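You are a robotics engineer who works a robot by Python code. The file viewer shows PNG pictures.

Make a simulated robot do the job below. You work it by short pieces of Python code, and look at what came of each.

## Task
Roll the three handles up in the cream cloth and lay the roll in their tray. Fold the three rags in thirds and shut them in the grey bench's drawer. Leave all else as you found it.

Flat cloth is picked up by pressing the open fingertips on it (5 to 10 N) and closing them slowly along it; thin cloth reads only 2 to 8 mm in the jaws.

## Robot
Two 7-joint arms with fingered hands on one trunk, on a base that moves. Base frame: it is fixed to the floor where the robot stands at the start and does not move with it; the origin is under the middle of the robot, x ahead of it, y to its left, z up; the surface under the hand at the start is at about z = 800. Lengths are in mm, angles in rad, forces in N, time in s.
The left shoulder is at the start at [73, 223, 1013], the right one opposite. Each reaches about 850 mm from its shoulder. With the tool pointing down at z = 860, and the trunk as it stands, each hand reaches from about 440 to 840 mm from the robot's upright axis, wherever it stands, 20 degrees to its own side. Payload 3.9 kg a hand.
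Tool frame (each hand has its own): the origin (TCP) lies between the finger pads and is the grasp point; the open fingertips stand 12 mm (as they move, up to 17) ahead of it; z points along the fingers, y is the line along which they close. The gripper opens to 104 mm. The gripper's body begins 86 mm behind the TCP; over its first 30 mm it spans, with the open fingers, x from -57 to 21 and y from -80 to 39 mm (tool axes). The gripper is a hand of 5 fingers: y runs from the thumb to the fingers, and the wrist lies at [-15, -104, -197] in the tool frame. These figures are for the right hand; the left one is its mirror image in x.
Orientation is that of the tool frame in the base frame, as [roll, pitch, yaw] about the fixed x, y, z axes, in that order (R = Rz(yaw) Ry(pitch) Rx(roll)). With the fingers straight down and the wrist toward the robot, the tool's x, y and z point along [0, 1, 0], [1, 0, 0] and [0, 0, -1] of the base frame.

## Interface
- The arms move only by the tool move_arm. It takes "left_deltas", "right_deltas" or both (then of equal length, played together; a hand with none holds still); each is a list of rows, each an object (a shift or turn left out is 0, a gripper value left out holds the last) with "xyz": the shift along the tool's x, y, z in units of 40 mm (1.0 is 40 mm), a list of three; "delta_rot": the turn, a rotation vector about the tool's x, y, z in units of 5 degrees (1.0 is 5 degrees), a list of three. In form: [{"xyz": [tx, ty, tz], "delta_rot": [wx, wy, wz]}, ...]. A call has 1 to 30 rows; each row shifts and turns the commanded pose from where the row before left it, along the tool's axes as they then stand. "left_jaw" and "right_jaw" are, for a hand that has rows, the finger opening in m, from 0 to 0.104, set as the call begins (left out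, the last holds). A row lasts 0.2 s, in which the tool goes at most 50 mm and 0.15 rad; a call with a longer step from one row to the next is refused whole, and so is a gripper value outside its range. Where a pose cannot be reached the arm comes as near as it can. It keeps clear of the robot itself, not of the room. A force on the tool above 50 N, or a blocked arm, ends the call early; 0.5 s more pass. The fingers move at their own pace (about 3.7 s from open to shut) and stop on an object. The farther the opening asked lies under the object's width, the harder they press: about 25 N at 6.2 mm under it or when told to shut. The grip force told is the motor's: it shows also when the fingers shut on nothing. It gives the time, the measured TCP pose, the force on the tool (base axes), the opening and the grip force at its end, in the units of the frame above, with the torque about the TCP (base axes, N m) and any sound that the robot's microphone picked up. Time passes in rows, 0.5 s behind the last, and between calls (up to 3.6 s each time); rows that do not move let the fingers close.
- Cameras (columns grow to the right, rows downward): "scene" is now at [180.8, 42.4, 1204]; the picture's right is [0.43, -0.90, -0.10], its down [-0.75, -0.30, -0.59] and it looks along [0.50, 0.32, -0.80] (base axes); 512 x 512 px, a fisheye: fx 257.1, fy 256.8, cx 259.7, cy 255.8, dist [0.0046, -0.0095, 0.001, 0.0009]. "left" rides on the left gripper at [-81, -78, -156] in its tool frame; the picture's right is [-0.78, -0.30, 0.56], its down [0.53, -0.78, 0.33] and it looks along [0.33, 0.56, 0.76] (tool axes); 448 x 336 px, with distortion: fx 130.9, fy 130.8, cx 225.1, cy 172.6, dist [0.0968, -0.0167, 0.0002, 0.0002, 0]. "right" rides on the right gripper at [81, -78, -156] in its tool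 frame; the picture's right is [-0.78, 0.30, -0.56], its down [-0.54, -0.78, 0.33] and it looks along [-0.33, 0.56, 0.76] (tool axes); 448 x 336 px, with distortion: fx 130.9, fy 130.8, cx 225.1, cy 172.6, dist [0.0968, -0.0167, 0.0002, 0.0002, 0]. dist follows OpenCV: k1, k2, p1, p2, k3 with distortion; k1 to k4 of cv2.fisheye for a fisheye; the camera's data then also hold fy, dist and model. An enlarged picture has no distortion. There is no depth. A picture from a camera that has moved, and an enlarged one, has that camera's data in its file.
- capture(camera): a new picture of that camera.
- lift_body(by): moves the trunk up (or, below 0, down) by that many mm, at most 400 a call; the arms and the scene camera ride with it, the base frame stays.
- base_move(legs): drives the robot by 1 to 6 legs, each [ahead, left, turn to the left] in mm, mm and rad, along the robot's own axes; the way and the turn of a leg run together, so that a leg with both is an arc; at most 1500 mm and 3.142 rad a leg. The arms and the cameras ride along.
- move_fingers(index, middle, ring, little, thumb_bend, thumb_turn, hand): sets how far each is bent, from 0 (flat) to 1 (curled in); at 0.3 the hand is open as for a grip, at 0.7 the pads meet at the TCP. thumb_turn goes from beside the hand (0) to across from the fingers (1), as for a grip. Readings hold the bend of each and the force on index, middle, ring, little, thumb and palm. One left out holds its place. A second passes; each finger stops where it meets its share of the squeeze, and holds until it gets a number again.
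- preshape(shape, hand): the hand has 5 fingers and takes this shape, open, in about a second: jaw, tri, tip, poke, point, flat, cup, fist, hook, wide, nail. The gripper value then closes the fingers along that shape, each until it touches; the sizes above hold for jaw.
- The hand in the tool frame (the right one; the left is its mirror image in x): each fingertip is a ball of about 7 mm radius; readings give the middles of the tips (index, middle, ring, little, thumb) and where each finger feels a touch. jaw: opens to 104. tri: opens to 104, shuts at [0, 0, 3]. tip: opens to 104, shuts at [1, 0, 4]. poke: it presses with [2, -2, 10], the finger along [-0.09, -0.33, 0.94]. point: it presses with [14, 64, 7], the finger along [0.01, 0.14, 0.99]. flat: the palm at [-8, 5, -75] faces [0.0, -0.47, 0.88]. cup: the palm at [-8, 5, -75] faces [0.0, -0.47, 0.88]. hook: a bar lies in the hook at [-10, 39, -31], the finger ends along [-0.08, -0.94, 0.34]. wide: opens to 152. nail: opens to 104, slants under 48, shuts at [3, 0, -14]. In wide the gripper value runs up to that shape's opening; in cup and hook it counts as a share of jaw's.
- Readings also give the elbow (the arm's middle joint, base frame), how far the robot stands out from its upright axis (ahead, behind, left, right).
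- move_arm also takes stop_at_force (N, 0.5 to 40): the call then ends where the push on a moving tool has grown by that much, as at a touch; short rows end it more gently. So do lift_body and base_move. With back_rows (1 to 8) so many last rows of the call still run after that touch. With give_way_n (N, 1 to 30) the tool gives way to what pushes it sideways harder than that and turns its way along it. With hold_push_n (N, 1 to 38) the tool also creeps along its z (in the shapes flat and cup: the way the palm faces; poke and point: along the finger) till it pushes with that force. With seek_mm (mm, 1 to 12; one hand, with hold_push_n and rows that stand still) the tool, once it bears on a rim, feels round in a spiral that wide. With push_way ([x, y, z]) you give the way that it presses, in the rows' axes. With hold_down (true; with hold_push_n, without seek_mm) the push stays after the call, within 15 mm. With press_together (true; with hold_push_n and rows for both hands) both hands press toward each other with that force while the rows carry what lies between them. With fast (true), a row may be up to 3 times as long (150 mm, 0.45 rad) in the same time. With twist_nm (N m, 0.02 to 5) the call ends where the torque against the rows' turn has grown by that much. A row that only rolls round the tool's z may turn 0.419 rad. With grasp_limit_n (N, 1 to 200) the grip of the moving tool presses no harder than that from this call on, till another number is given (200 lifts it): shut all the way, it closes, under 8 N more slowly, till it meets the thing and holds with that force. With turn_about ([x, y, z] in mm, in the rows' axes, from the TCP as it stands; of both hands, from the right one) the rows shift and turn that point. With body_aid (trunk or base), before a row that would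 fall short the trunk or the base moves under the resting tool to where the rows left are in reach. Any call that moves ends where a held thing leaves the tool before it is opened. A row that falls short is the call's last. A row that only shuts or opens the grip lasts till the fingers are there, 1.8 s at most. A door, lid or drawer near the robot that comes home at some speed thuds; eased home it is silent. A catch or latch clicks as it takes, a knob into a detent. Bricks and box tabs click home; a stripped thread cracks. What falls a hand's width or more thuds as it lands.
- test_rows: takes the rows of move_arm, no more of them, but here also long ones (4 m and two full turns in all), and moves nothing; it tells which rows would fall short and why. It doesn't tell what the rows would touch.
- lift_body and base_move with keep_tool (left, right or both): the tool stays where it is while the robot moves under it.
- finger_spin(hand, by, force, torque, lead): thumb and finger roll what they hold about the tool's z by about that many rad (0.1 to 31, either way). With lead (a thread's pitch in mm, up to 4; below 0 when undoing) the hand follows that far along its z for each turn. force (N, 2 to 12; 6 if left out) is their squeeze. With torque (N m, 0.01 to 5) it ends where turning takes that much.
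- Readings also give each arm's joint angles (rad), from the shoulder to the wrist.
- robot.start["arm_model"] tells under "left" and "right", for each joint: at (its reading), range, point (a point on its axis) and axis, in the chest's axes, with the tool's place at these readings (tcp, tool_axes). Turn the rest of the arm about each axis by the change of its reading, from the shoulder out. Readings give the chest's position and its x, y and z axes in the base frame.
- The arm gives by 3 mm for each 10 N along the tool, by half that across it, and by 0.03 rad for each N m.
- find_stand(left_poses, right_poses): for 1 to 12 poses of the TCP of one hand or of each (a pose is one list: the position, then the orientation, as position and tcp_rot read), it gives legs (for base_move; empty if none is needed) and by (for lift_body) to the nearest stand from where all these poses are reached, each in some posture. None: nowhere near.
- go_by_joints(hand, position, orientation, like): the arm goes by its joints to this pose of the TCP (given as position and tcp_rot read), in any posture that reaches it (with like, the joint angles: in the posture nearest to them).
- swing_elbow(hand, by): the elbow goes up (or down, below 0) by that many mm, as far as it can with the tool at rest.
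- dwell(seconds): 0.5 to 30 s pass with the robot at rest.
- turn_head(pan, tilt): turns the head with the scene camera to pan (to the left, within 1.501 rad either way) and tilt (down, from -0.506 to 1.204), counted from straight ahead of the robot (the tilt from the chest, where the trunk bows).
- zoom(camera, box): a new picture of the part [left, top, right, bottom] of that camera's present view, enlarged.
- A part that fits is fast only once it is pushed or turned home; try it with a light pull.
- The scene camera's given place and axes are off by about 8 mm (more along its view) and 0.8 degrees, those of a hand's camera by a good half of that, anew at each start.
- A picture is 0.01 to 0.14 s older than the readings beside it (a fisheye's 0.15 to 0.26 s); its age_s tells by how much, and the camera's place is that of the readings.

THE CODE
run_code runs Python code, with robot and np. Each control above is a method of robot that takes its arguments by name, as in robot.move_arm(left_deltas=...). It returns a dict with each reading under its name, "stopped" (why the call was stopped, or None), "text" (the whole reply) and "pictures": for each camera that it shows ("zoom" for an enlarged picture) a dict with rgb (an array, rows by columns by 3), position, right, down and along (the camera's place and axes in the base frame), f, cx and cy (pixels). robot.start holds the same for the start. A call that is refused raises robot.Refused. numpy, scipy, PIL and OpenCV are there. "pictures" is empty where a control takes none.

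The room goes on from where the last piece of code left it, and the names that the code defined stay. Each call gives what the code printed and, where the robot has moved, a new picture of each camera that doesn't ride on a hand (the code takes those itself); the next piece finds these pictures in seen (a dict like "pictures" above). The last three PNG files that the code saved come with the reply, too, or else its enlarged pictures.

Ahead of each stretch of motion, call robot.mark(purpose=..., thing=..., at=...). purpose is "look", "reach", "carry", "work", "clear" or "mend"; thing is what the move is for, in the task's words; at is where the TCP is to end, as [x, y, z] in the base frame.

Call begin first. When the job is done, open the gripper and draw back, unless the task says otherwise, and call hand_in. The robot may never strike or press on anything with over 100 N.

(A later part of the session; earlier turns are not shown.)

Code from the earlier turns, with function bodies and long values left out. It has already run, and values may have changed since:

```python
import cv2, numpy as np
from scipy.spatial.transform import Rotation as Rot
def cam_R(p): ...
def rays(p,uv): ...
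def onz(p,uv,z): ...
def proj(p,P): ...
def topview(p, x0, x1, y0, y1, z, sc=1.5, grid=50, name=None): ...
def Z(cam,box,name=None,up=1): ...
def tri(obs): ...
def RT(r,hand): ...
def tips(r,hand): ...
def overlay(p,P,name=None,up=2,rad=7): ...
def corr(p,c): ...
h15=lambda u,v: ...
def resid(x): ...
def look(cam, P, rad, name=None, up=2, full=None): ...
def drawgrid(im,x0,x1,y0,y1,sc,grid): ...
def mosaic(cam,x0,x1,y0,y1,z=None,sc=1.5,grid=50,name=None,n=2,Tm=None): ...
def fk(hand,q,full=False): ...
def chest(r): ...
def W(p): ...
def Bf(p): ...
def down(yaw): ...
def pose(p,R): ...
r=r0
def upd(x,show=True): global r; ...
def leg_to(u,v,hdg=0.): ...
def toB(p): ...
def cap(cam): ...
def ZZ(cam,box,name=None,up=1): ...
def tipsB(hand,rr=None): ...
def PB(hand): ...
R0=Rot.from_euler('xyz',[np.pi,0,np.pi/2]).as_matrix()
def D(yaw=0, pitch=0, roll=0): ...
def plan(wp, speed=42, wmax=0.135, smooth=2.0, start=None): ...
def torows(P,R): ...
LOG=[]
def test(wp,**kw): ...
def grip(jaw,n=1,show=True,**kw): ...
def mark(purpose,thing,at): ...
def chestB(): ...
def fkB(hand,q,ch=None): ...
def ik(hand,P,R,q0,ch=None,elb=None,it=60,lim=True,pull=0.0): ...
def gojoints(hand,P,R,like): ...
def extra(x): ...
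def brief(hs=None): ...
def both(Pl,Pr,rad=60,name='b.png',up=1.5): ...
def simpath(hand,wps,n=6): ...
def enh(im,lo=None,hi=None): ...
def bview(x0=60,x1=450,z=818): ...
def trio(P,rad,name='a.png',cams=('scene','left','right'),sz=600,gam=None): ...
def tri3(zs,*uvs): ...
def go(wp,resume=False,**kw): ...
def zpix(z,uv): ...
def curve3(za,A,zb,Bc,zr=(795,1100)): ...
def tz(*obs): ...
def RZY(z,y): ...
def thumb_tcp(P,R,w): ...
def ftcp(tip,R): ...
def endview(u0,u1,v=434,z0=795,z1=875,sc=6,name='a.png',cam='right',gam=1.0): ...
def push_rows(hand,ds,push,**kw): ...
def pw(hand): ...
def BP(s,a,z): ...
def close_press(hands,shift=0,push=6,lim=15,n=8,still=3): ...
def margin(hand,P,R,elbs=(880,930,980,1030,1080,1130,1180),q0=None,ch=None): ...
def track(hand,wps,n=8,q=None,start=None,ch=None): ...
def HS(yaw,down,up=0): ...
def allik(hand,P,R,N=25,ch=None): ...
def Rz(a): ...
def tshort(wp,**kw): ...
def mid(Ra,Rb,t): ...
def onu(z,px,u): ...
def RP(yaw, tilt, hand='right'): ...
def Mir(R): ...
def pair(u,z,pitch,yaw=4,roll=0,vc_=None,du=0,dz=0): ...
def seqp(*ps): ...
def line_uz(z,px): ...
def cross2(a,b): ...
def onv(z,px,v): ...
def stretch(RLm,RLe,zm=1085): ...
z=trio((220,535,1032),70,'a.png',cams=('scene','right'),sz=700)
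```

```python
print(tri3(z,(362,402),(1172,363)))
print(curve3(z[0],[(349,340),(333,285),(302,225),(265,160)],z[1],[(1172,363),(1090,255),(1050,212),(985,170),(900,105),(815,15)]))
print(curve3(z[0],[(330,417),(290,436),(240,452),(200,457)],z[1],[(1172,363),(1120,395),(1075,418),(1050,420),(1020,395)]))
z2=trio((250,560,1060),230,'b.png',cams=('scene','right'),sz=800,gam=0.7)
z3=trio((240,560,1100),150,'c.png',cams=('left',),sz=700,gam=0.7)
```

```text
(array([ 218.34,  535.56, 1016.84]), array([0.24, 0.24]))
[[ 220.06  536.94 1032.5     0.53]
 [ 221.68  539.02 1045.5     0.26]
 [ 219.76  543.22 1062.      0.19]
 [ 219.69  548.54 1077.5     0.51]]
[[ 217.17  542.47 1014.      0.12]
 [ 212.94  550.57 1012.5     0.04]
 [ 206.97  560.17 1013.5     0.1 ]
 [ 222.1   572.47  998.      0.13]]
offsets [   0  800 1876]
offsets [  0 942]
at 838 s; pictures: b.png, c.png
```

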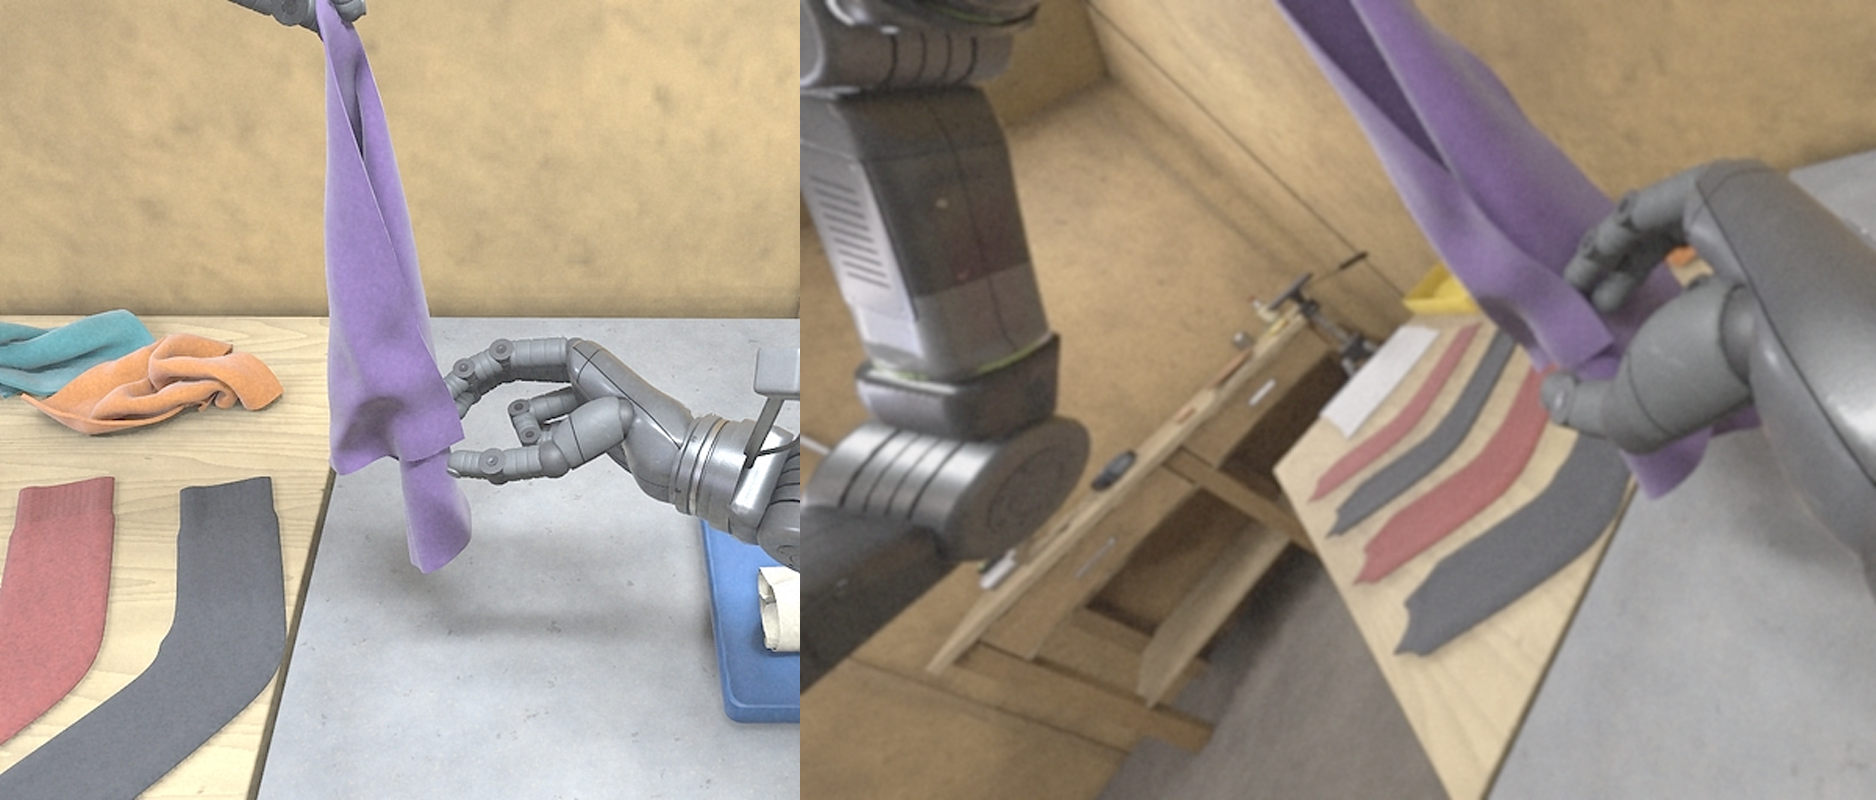

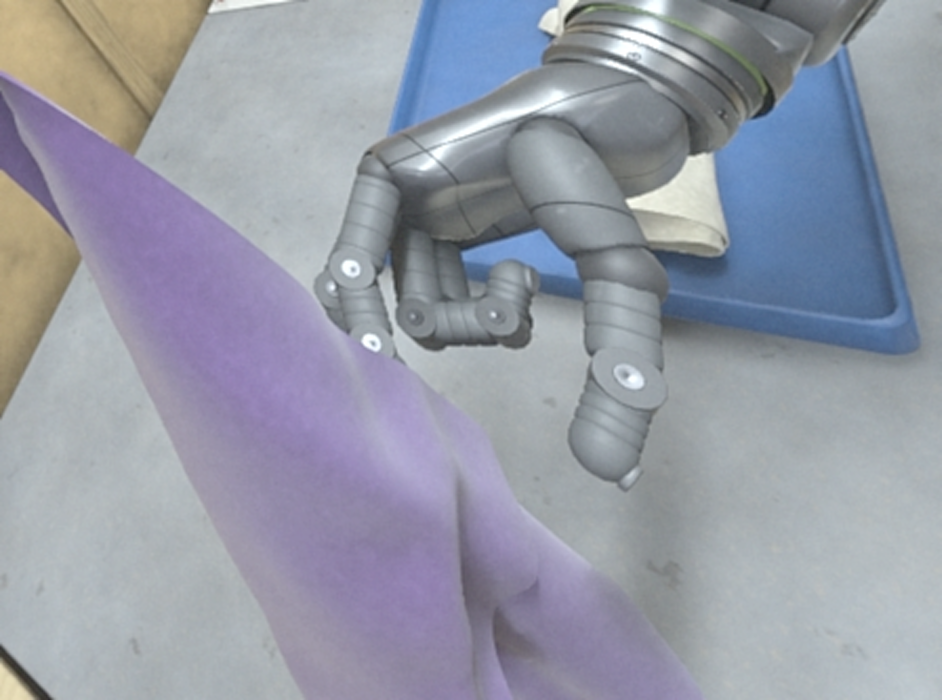

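```python
PL,RL=PB('left')
wp={'left':[((218,534,1249),RL)]}
print(tshort(wp,speed=14))
mark('mend','purple rag',(218,534,1249))
x=go(wp,speed=12)
z=trio((220,535,1032),80,'a.png',cams=('scene','right'),sz=700)
```

```text
7 every row is in reach
True
t 840.3 stopped None base [-286.74  475.59] -0.001
  left [ 218.51  533.67 1249.4 ] y [0.44, -0.62, 0.64] z [0.37, -0.53, -0.77] F [-0.05  0.41  0.4 ] w 0.0 g 18.1 ff [0.0, 0.1, 0.0, 0.0, 0.0, 0.0] elb [ -24.  916. 1154.] q [1.45, 0.78, -0.83, 1.86, 1.5, -0.86, 0.13]
  right [ 210.73  532.76 1031.1 ] y [0.97, 0.17, 0.17] z [-0.13, 0.97, -0.2] F [ 0.17 -0.22 -0.5 ] w 34.9 g 0.2 ff [0.1, 0.1, 0.1, 0.0, 0.0, 0.0] elb [ -23.   64. 1064.] q [1.16, 0.66, -1.41, 1.76, 0.76, -0.0, 1.75]
offsets [   0  700 1642]
at 841 s; pictures: scene, a.png
```

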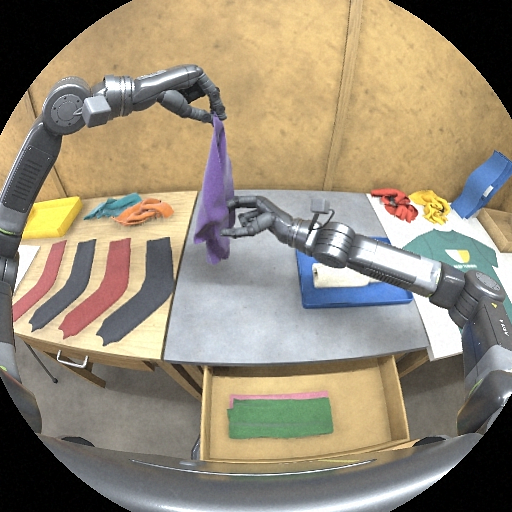

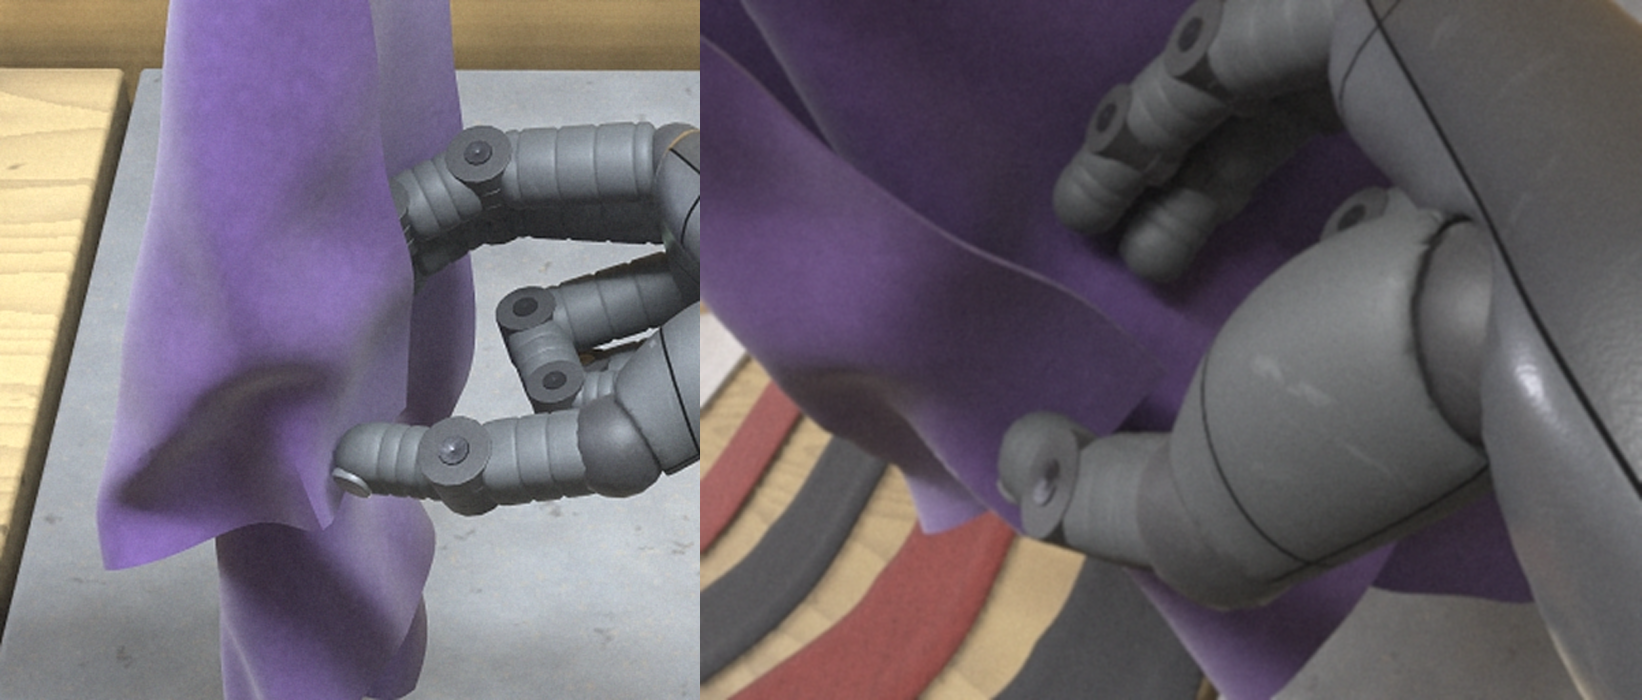

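```python
z=trio((212,528,1030),50,'a.png',cams=('scene','right'),sz=700,gam=0.65)
z3=trio((212,528,1030),60,'c.png',cams=('left',),sz=600,gam=0.8)
print(tipsB('right').round(1))
```

```text
offsets [   0  700 1642]
offsets [  0 807]
[[ 232.2  542.1 1043. ]
 [ 235.3  539.1 1025.8]
 [ 216.2  473.9 1017.2]
 [ 218.1  465.4 1007.8]
 [ 186.1  531.5 1026. ]]
at 841 s; pictures: a.png, c.png
```

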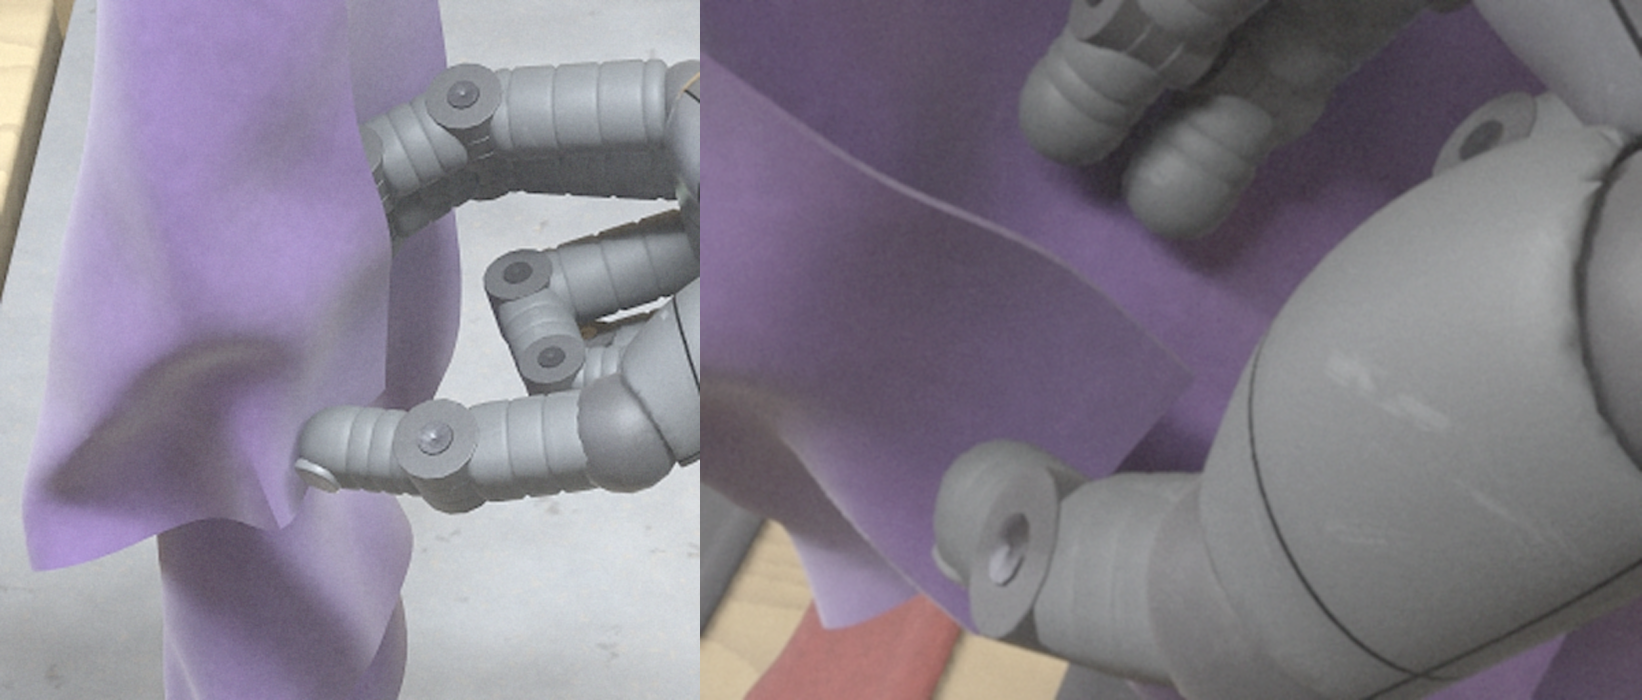

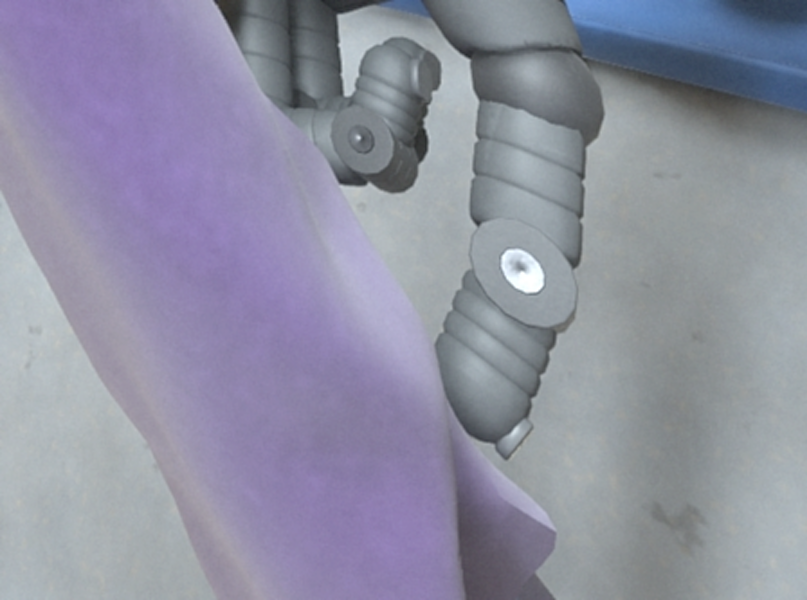

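```python
print(tri3(z,(385,400),(1197,378)))
print(curve3(z[0],[(385,380),(388,330),(391,270),(385,215),(368,160),(356,100)],z[1],[(1197,378),(1140,325),(1060,262),(970,215),(880,180),(790,125),(702,58)]))
print(tri3(z,(283,528),(985,640)))
```

```text
(array([ 210.23,  524.  , 1018.65]), array([1.21, 1.21]))
[[ 210.13  523.4  1022.5     0.94]
 [ 207.86  521.49 1037.5     0.4 ]
 [ 201.72  518.97 1057.5     0.43]
 [ 194.65  518.16 1076.      0.21]
 [ 193.56  520.05 1089.      3.6 ]
 [ 200.76  522.04 1096.5    56.77]]
(array([ 177.96,  541.67, 1012.97]), array([0.08, 0.08]))
at 841 s; pictures: none, as the robot has not moved
```

```python
mark('reach','purple rag',(211,533,1031))
x=grip({'right':0},n=6,grasp_limit_n=18)
print(tipsB('right').round(1))
z=trio((212,528,1030),60,'a.png',cams=('scene','right'),sz=700,gam=0.65)
```

```text
t 845.1 stopped None base [-286.74  475.59] -0.001
  left [ 218.76  534.04 1249.2 ] y [0.44, -0.62, 0.64] z [0.37, -0.53, -0.77] F [0.12 0.19 0.5 ] w 0.0 g 18.1 ff [0.0, 0.0, 0.0, 0.1, 0.1, 0.0] elb [ -24.  916. 1154.] q [1.45, 0.78, -0.83, 1.86, 1.5, -0.86, 0.13]
  right [ 210.73  532.76 1031.  ] y [0.97, 0.17, 0.17] z [-0.13, 0.97, -0.2] F [-0.14 -0.28 -0.4 ] w 0.0 g 18.2 ff [0.0, 0.0, 0.1, 0.0, 0.0, 0.0] elb [ -23.   64. 1064.] q [1.16, 0.66, -1.41, 1.76, 0.76, -0.0, 1.75]
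   + left_mean force [0.02, 0.34, 0.47]
   + right_mean force [0.12, -0.23, -0.34]
[[ 211.   537.9 1037. ]
 [ 211.8  534.9 1020.4]
 [ 219.6  464.5 1019.4]
 [ 221.8  458.  1009.1]
 [ 205.   534.4 1028.4]]
offsets [   0  700 1642]
at 846 s; pictures: scene, a.png
```

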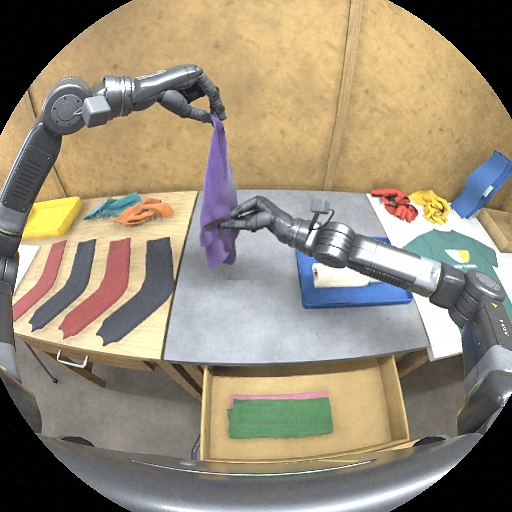

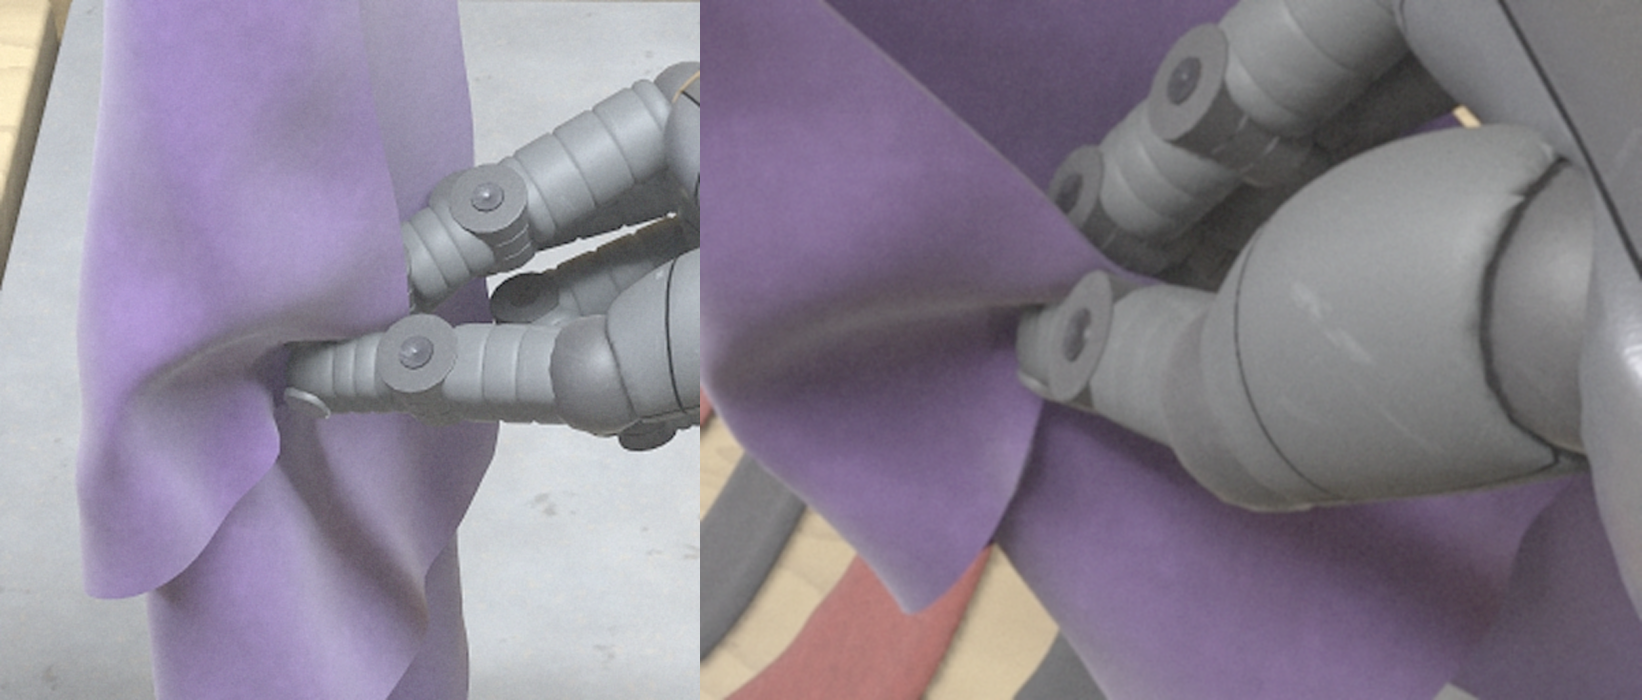

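```python
PL,RL=PB('left'); PR,RR=PB('right')
Rf=D(12,15,14); m0=(PL+PR)/2; m1=np.array([215,524,1160.])
wl=[];wr=[]
for t,d in ((.2,208),(.4,204),(.6,204),(.8,207),(1,212)):
    ph=t*np.pi/2; m=m0+(m1-m0)*t; e=np.array([0.03*(1-t),np.sin(ph),np.cos(ph)])*d/2
    wl.append((m+e,mid(RL,Mir(Rf),t))); wr.append((m-e,mid(RR,Rf,t)))
wp={'left':wl,'right':wr}
ok=tshort(wp,speed=20); print(ok)
if ok:
    mark('work','purple rag',wr[-1][0])
    x=go(wp,speed=20)
    z=trio((215,524,1020),260,'a.png',cams=('scene','right'),sz=700)
```

```text
12 every row is in reach
True
t 848.6 stopped None base [-286.74  475.59] -0.001
  left [ 215.43  630.36 1159.9 ] y [0.94, -0.21, 0.26] z [0.2, -0.28, -0.94] F [-0.11 -0.09  0.7 ] w 0.0 g 18.1 ff [0.0, 0.0, 0.0, 0.0, 0.0, 0.1] elb [ -58.  949. 1170.] q [1.51, 0.93, -0.98, 2.0, 1.21, -1.28, 0.87]
  right [ 216.16  418.23 1160.  ] y [0.95, 0.2, 0.25] z [0.19, 0.28, -0.94] F [ 0.19 -0.12 -0.9 ] w 0.0 g 18.6 ff [0.0, 0.0, 0.0, 0.0, 0.0, 0.0] elb [ -57.   58. 1341.] q [2.29, 0.68, -1.95, 1.96, 1.3, -0.83, 1.34]
offsets [   0  700 1642]
at 849 s; pictures: scene, a.png
```

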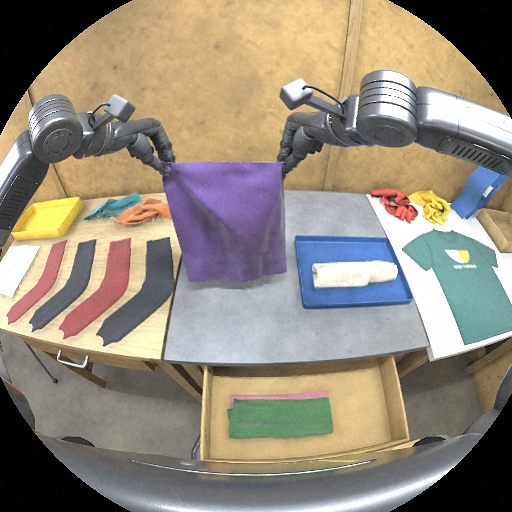

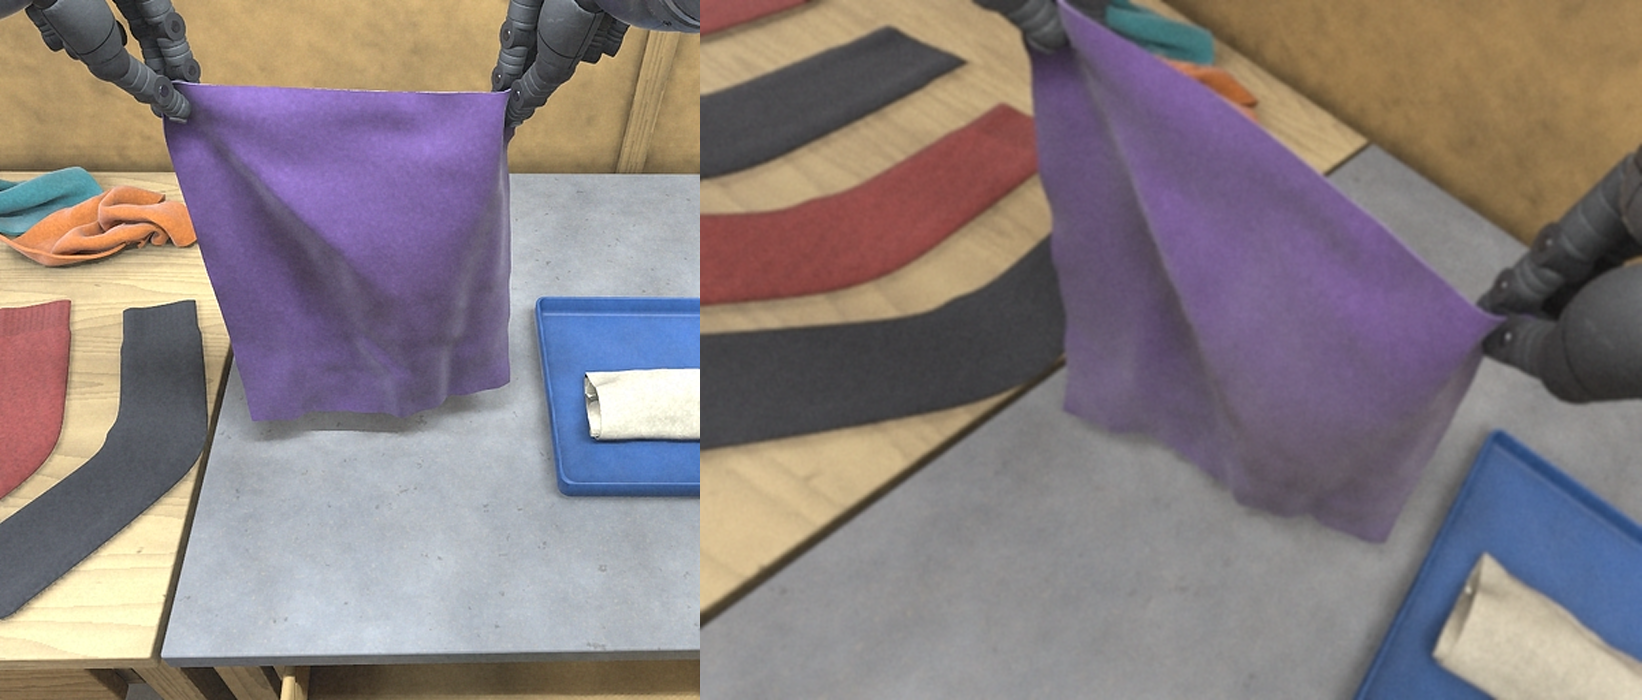

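```python
print('BL',tri3(z,(252,422),(1064,409)))
print('BR',tri3(z,(510,382),(1385,542)))
print('mid',tri3(z,(402,417),(1238,503)))
z2=trio((215,524,860),160,'b.png',cams=('left','right'),sz=600,gam=0.7)
z3=trio((215,524,1150),135,'c.png',cams=('scene',),sz=900,gam=0.7)
```

```text
BL (array([180.04, 629.81, 868.08]), array([0.44, 0.44]))
BR (array([226.03, 391.46, 868.06]), array([1.02, 1.02]))
mid (array([196.82, 495.86, 852.38]), array([0.41, 0.41]))
offsets [   0  807 1614]
offsets [  0 900]
at 852 s; pictures: b.png, c.png
```

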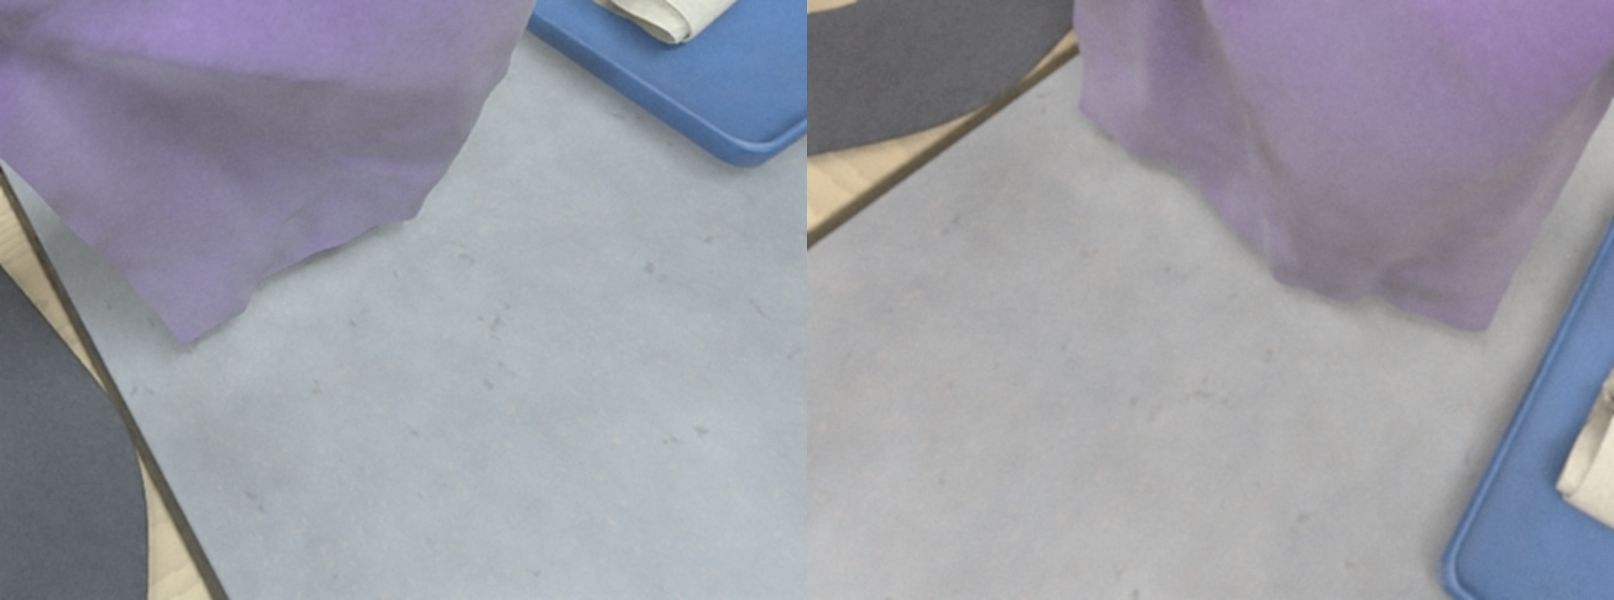

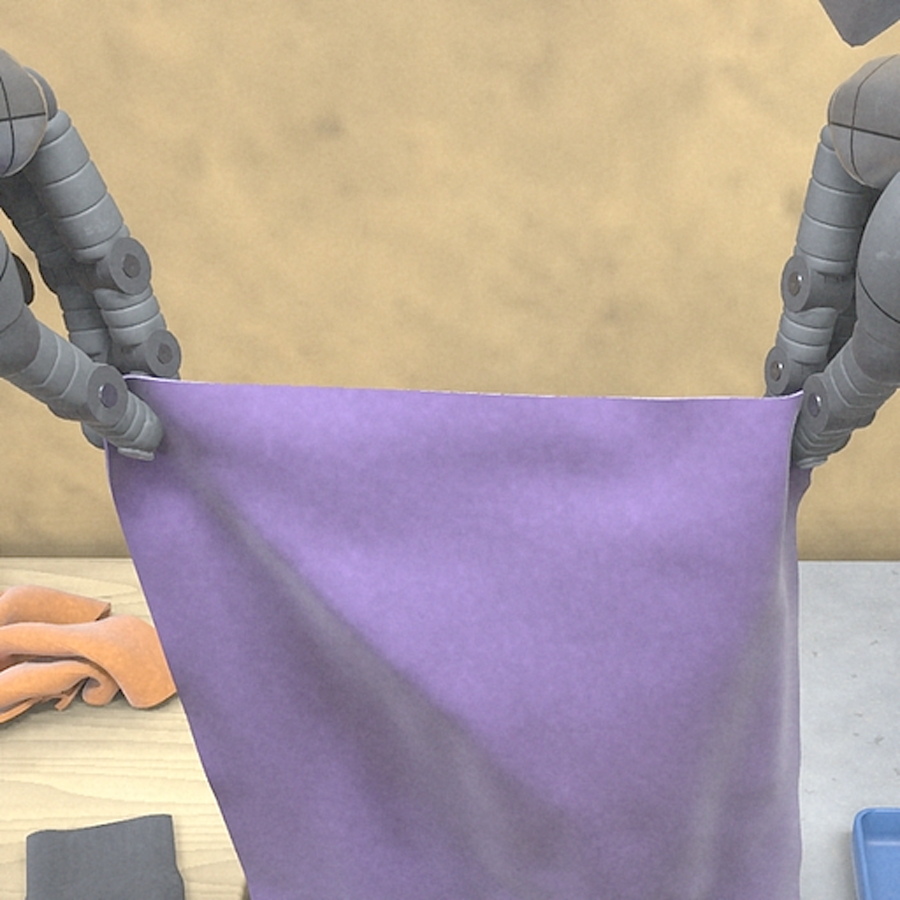

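```python
z=trio((205,524,1150),150,'a.png',cams=('scene','right'),sz=800,gam=0.7)
z2=trio((205,524,1150),150,'b.png',cams=('left',),sz=800,gam=0.7)
print(tipsB('left').round(1),tipsB('right').round(1))
```

```text
offsets [   0  800 1876]
offsets [   0 1076]
[[ 220.1  619.7 1158.6]
 [ 216.6  638.6 1154.3]
 [ 204.3  672.7 1213.8]
 [ 205.5  686.4 1216.8]
 [ 210.9  627.6 1156.5]] [[ 218.3  427.  1158.7]
 [ 219.2  409.9 1153.7]
 [ 207.   375.2 1215.5]
 [ 207.2  363.2 1215.5]
 [ 212.4  416.5 1155.8]]
at 852 s; pictures: a.png, b.png
```

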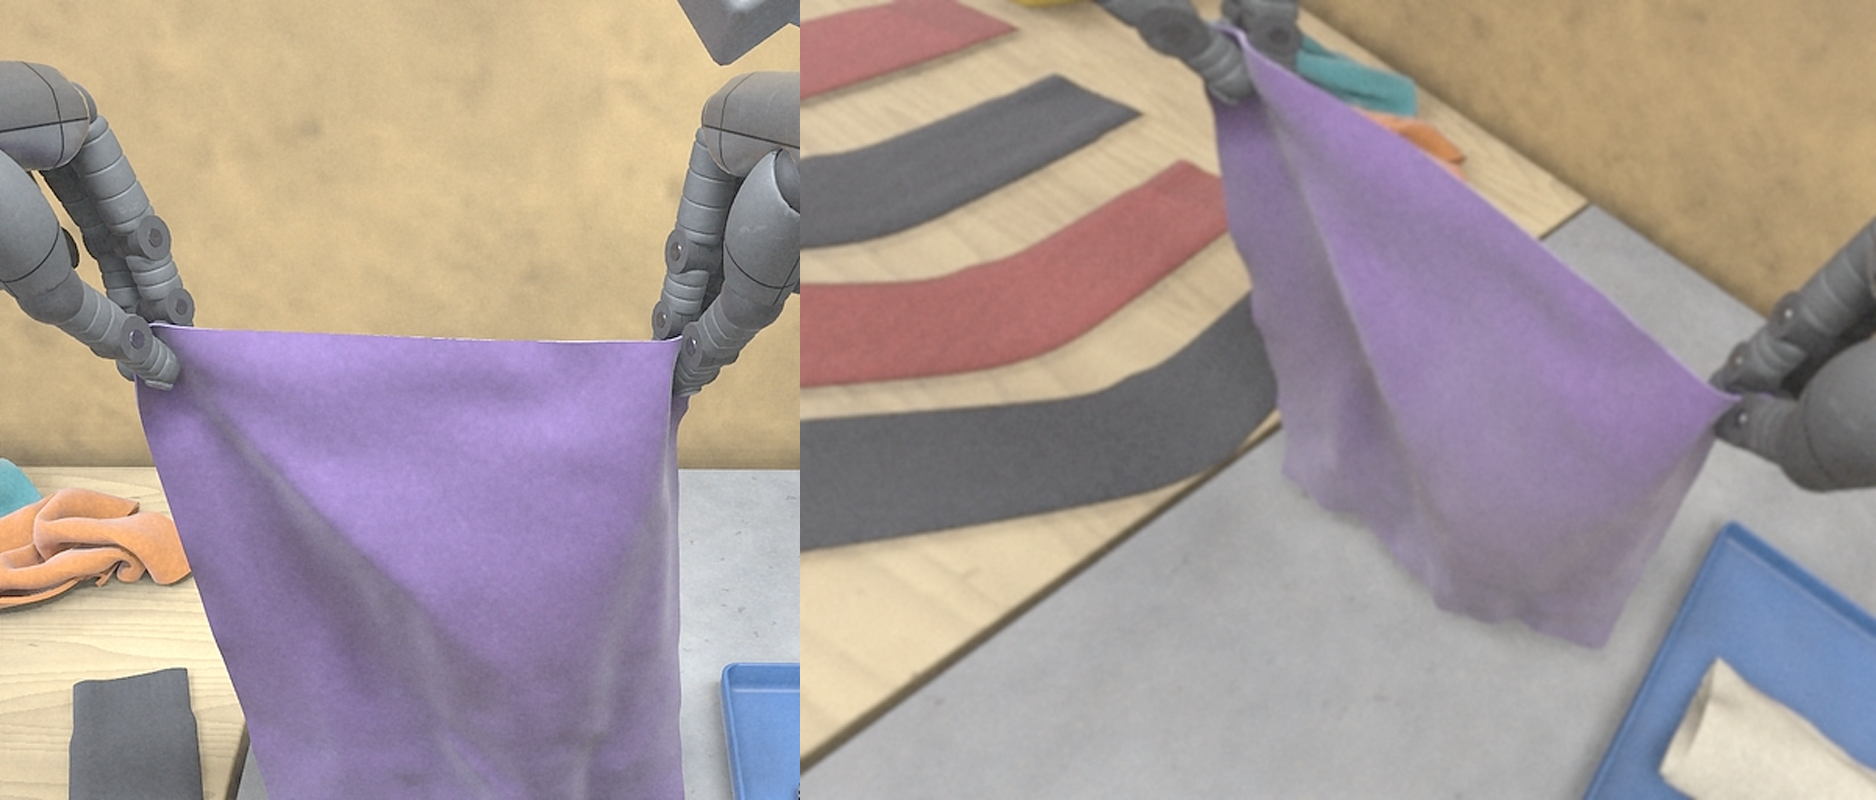

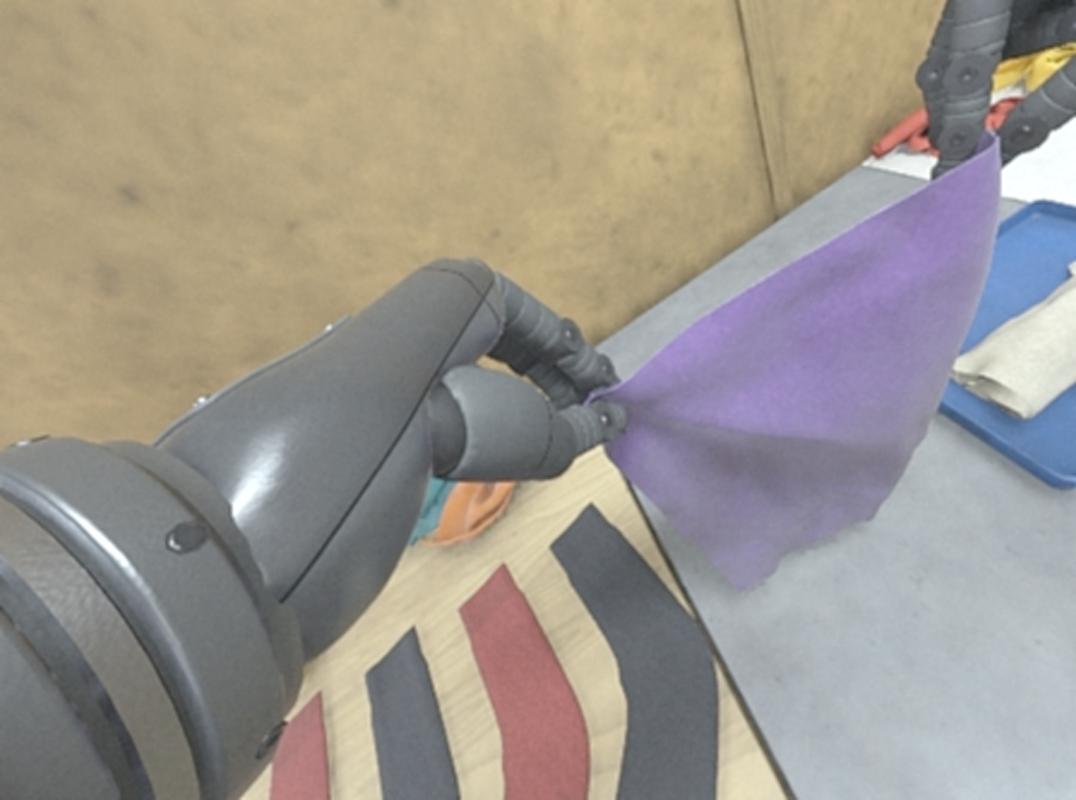

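```python
r_keep=r
for L in LOG:
    if 600<L['time']<790 if 'time' in L else False:
        r=L
        try:
            s='%.0f '%L['time']
            for h in ('left','right'):
                P,R=PB(h); Rr=Mir(R) if h=='left' else R
                e=Rot.from_matrix(Rr@R0.T).as_euler('ZYX',degrees=True)
                s+=' | %s %s ypr %s'%(h[0],P.round(0).tolist(),[round(e[0]),round(-e[1]),round(e[2])])
            print(s)
        except Exception as ex: print(ex); break
r=r_keep
print(LOG[-1].keys())
```

```text
dict_keys(['stopped', 'text', 't', 'left_position', 'left_tcp_rot', 'left_contact_force', 'left_ft_torque', 'left_gripper_width', 'left_gripper_force', 'left_shape', 'left_bend', 'left_finger forces', 'left_fingertips', 'left_joint angles', 'left_elbow', 'right_position', 'right_tcp_rot', 'right_contact_force', 'right_ft_torque', 'right_gripper_width', 'right_gripper_force', 'right_shape', 'right_bend', 'right_finger forces', 'right_fingertips', 'right_joint angles', 'right_elbow', "left joints allow a turn about the tool's z of", "right joints allow a turn about the tool's z of", 'trunk travel left (down, up)', 'robot x, y, heading', 'stands out', 'chest position', 'chest axes', 'head pan, tilt'])
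at 852 s; pictures: none, as the robot has not moved
```

```python
r_keep=r
for L in LOG:
    if 560<L['t']<800:
        r=L
        s='%.0f '%L['t']
        for h in ('left','right'):
            P,R=PB(h); Rr=Mir(R) if h=='left' else R
            e=Rot.from_matrix(Rr@R0.T).as_euler('ZYX',degrees=True)
            s+=' | %s %s ypr %s w%.0f'%(h[0],P.round(0).astype(int).tolist(),[round(e[0]),round(-e[1]),round(e[2])],L[h+'_gripper_width'])
        print(s)
r=r_keep
print(r['left_shape'],r['right_shape'],r['trunk travel left (down, up)'],r['head pan, tilt'])
```

```text
561  | l [339, 509, 1244] ypr [55, 47, 0] w0 | r [292, 357, 1012] ypr [-22, 20, 49] w31
564  | l [299, 569, 1239] ypr [110, 47, 0] w0 | r [341, 430, 1030] ypr [-4, 14, 85] w31
566  | l [299, 569, 1239] ypr [110, 47, 0] w0 | r [354, 519, 1031] ypr [1, 25, 87] w31
568  | l [299, 569, 1239] ypr [110, 47, 0] w0 | r [352, 557, 1032] ypr [1, 25, 87] w31
571  | l [300, 570, 1239] ypr [110, 47, 0] w0 | r [352, 557, 1032] ypr [1, 25, 87] w0
575  | l [300, 625, 1151] ypr [110, 35, 0] w0 | r [300, 414, 1150] ypr [10, 0, 18] w0
583  | l [117, 624, 938] ypr [100, 30, 0] w0 | r [116, 409, 948] ypr [10, -24, 10] w0
589  | l [398, 615, 842] ypr [85, 25, 0] w0 | r [399, 400, 845] ypr [0, -22, 10] w0
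591  | l [417, 620, 824] ypr [85, 18, 0] w0 | r [412, 399, 823] ypr [0, -22, 10] w0
593  | l [417, 621, 824] ypr [85, 18, 0] w26 | r [412, 399, 823] ypr [0, -22, 10] w28
594  | l [419, 650, 900] ypr [70, 18, 0] w26 | r [424, 390, 900] ypr [0, -10, 10] w28
599  | l [419, 651, 901] ypr [70, 18, 0] w26 | r [477, 398, 855] ypr [80, 0, -42] w29
601  | l [419, 651, 901] ypr [70, 18, 0] w26 | r [506, 401, 824] ypr [80, 0, -42] w29
610  | l [270, 655, 999] ypr [45, 38, 0] w26 | r [370, 380, 1250] ypr [40, 42, 0] w0
621  | l [297, 498, 1017] ypr [14, 12, 87] w31 | r [300, 375, 1248] ypr [110, 42, 0] w0
626  | l [290, 427, 1016] ypr [14, 12, 87] w31 | r [300, 374, 1248] ypr [110, 42, 0] w0
628  | l [290, 427, 1016] ypr [14, 12, 87] w0 | r [300, 374, 1248] ypr [110, 42, 0] w0
633  | l [275, 632, 1161] ypr [12, 15, 14] w0 | r [274, 402, 1161] ypr [12, 15, 14] w0
643  | l [294, 629, 954] ypr [12, 8, 14] w0 | r [294, 405, 948] ypr [12, 8, 14] w0
648  | l [22, 631, 849] ypr [12, 35, 12] w0 | r [25, 408, 845] ypr [12, 35, 12] w0
650  | l [-13, 632, 819] ypr [12, 44, 10] w0 | r [-16, 407, 818] ypr [12, 44, 9] w0
652  | l [-13, 632, 819] ypr [12, 44, 10] w32 | r [-15, 407, 819] ypr [12, 44, 9] w30
655  | l [-70, 660, 849] ypr [14, 35, 10] w32 | r [-75, 385, 836] ypr [15, 35, 8] w30
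657  | l [-69, 660, 849] ypr [14, 35, 10] w32 | r [-37, 322, 713] ypr [0, 40, 0] w23
658  | l [-69, 660, 849] ypr [15, 35, 10] w32 | r [-23, 322, 697] ypr [0, 40, 0] w23
661  | l [-69, 660, 849] ypr [14, 35, 10] w32 | r [-22, 323, 693] ypr [0, 40, 0] w1
662  | l [-68, 660, 849] ypr [14, 35, 10] w32 | r [-41, 322, 694] ypr [0, 40, 0] w0
667  | l [-69, 660, 849] ypr [15, 35, 10] w32 | r [-285, 325, 684] ypr [-1, 44, 0] w0
669  | l [-70, 660, 849] ypr [15, 35, 10] w32 | r [-286, 324, 684] ypr [-1, 44, 0] w26
672  | l [-70, 660, 849] ypr [15, 35, 10] w32 | r [-318, 327, 723] ypr [0, 43, 0] w26
679  | l [72, 616, 825] ypr [8, 0, 0] w72 | r [61, 408, 825] ypr [3, 0, 0] w74
680  | l [71, 616, 815] ypr [8, 2, 0] w72 | r [63, 408, 814] ypr [2, 2, 0] w74
692  | l [74, 617, 830] ypr [7, 3, 0] w81 | r [62, 407, 829] ypr [2, 2, 0] w81
694  | l [46, 617, 826] ypr [7, 1, 0] w43 | r [38, 409, 826] ypr [2, 2, 0] w43
696  | l [45, 617, 814] ypr [7, 2, 0] w43 | r [39, 408, 814] ypr [2, 1, 0] w43
703  | l [50, 616, 853] ypr [7, 1, 0] w0 | r [45, 409, 854] ypr [2, 2, 0] w0
713  | l [-35, 559, 1044] ypr [4, -17, 0] w0 | r [-34, 354, 1044] ypr [4, -17, 0] w0
717  | l [-165, 502, 914] ypr [4, -26, 0] w0 | r [-165, 297, 915] ypr [4, -26, 0] w0
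721  | l [-34, 502, 776] ypr [4, 8, 0] w0 | r [-34, 297, 774] ypr [4, 8, 0] w0
725  | l [-134, 502, 691] ypr [4, 3, 0] w0 | r [-129, 297, 691] ypr [4, 3, 0] w0
726  | l [-151, 502, 678] ypr [4, -5, 0] w0 | r [-146, 298, 677] ypr [4, -5, 0] w0
728  | l [-151, 502, 678] ypr [4, -5, 0] w19 | r [-146, 298, 677] ypr [4, -5, 0] w21
730  | l [-110, 503, 800] ypr [4, -8, 0] w19 | r [-109, 297, 800] ypr [4, -8, 0] w21
734  | l [213, 574, 864] ypr [4, 1, 0] w42 | r [212, 369, 864] ypr [4, 1, 0] w45
738  | l [359, 618, 815] ypr [6, 1, 0] w42 | r [354, 418, 814] ypr [4, 1, 0] w45
745  | l [359, 619, 823] ypr [6, 1, 0] w0 | r [353, 417, 822] ypr [4, 1, 0] w0
747  | l [358, 618, 854] ypr [6, 1, 0] w74 | r [354, 419, 853] ypr [4, 1, 0] w77
749  | l [371, 620, 816] ypr [7, -1, 0] w74 | r [362, 418, 816] ypr [3, -1, 0] w77
758  | l [358, 619, 862] ypr [6, 1, 0] w1 | r [353, 417, 862] ypr [3, 1, 0] w4
762  | l [289, 619, 945] ypr [5, 6, 0] w1 | r [289, 416, 945] ypr [5, 6, 0] w4
770  | l [-60, 506, 757] ypr [4, 8, 0] w1 | r [-60, 302, 757] ypr [4, 8, 0] w4
773  | l [-130, 506, 693] ypr [4, 8, 0] w1 | r [-130, 302, 693] ypr [4, 8, 0] w4
775  | l [-130, 507, 693] ypr [4, 8, 0] w47 | r [-130, 302, 693] ypr [4, 8, 0] w47
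778  | l [-108, 506, 810] ypr [4, -8, 0] w47 | r [-107, 302, 810] ypr [4, -8, 0] w47
782  | l [130, 480, 925] ypr [50, 32, 0] w32 | r [235, 232, 905] ypr [12, 16, 0] w39
788  | l [333, 492, 925] ypr [50, 32, 0] w32 | r [452, 228, 835] ypr [10, 11, 0] w32
789  | l [333, 492, 925] ypr [50, 32, 0] w32 | r [451, 220, 821] ypr [15, 12, 0] w32
796  | l [267, 610, 994] ypr [51, 37, 0] w32 | r [443, 196, 1216] ypr [32, 37, 0] w0
tri tri [-294.0, 98.0] [-0.002, 0.801]
at 852 s; pictures: none, as the robot has not moved
```

```python
r_keep=r
for L in LOG:
    if 430<L['t']<560:
        r=L
        s='%.0f '%L['t']
        for h in ('left','right'):
            P,R=PB(h); Rr=Mir(R) if h=='left' else R
            e=Rot.from_matrix(Rr@R0.T).as_euler('ZYX',degrees=True)
            s+=' | %s %s ypr %s w%.0f'%(h[0],P.round(0).astype(int).tolist(),[round(e[0]),round(-e[1]),round(e[2])],L[h+'_gripper_width'])
        print(s)
r=r_keep
```

```text
432  | l [378, 594, 813] ypr [64, 0, 0] w0 | r [376, 443, 809] ypr [64, 0, 0] w5
433  | l [369, 594, 834] ypr [64, 0, 0] w0 | r [371, 445, 837] ypr [64, 0, 0] w2
438  | l [369, 595, 834] ypr [64, 0, 0] w0 | r [378, 449, 817] ypr [64, 0, 0] w47
439  | l [368, 595, 834] ypr [64, 0, 0] w0 | r [379, 450, 812] ypr [64, 0, 0] w47
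445  | l [204, 601, 983] ypr [70, 0, 0] w0 | r [246, 480, 977] ypr [98, 0, 0] w0
449  | l [47, 543, 865] ypr [70, 0, 0] w0 | r [90, 425, 866] ypr [104, 0, 0] w0
450  | l [52, 545, 826] ypr [70, 0, 0] w0 | r [96, 427, 826] ypr [104, 0, 0] w0
453  | l [46, 547, 827] ypr [70, 0, 0] w32 | r [93, 422, 827] ypr [104, 0, 0] w31
456  | l [55, 692, 900] ypr [72, 0, 0] w32 | r [165, 360, 906] ypr [60, 0, 0] w31
459  | l [54, 692, 900] ypr [72, 0, 0] w32 | r [164, 517, 856] ypr [17, 25, -1] w74
461  | l [54, 692, 900] ypr [72, 0, 0] w32 | r [165, 518, 832] ypr [16, 25, 0] w74
466  | l [54, 692, 900] ypr [72, 0, 0] w32 | r [162, 516, 835] ypr [16, 26, 0] w35
468  | l [55, 692, 900] ypr [72, 0, 0] w32 | r [161, 516, 853] ypr [16, 24, 0] w18
473  | l [55, 692, 899] ypr [72, 0, 0] w32 | r [220, 396, 935] ypr [12, -18, 0] w3
480  | l [55, 691, 900] ypr [72, 0, 0] w32 | r [259, 186, 866] ypr [11, -19, 5] w2
482  | l [55, 692, 900] ypr [72, 0, 0] w32 | r [256, 187, 849] ypr [11, -19, 5] w2
488  | l [55, 691, 900] ypr [72, 0, 0] w32 | r [259, 187, 847] ypr [11, -19, 5] w2
490  | l [55, 692, 900] ypr [72, 0, 0] w32 | r [258, 186, 846] ypr [11, -19, 5] w52
492  | l [55, 692, 900] ypr [72, 0, 0] w32 | r [269, 204, 926] ypr [5, -5, 0] w52
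496  | l [451, 655, 863] ypr [50, 0, 0] w39 | r [334, 186, 925] ypr [5, -5, 0] w52
499  | l [472, 647, 815] ypr [-20, 0, 0] w31 | r [334, 185, 924] ypr [5, -5, 0] w52
500  | l [473, 646, 813] ypr [-20, 0, 0] w32 | r [334, 185, 924] ypr [5, -5, 0] w52
505  | l [444, 633, 886] ypr [-15, 6, 0] w0 | r [334, 185, 924] ypr [5, -5, 0] w52
507  | l [458, 663, 817] ypr [35, 0, 0] w0 | r [334, 186, 925] ypr [5, -5, 0] w52
511  | l [362, 631, 850] ypr [18, 0, 0] w37 | r [334, 186, 925] ypr [5, -5, 0] w52
517  | l [381, 623, 815] ypr [84, 0, 0] w36 | r [334, 186, 925] ypr [5, -5, 0] w52
518  | l [381, 623, 813] ypr [84, 0, 0] w36 | r [334, 185, 925] ypr [5, -5, 0] w52
523  | l [399, 610, 897] ypr [78, 3, 0] w0 | r [334, 186, 924] ypr [5, -5, 0] w52
526  | l [368, 570, 1241] ypr [40, 42, 0] w0 | r [260, 295, 980] ypr [38, 38, 0] w52
556  | l [385, 420, 1245] ypr [-15, 48, 0] w0 | r [292, 360, 993] ypr [-67, 41, 74] w36
at 852 s; pictures: none, as the robot has not moved
```

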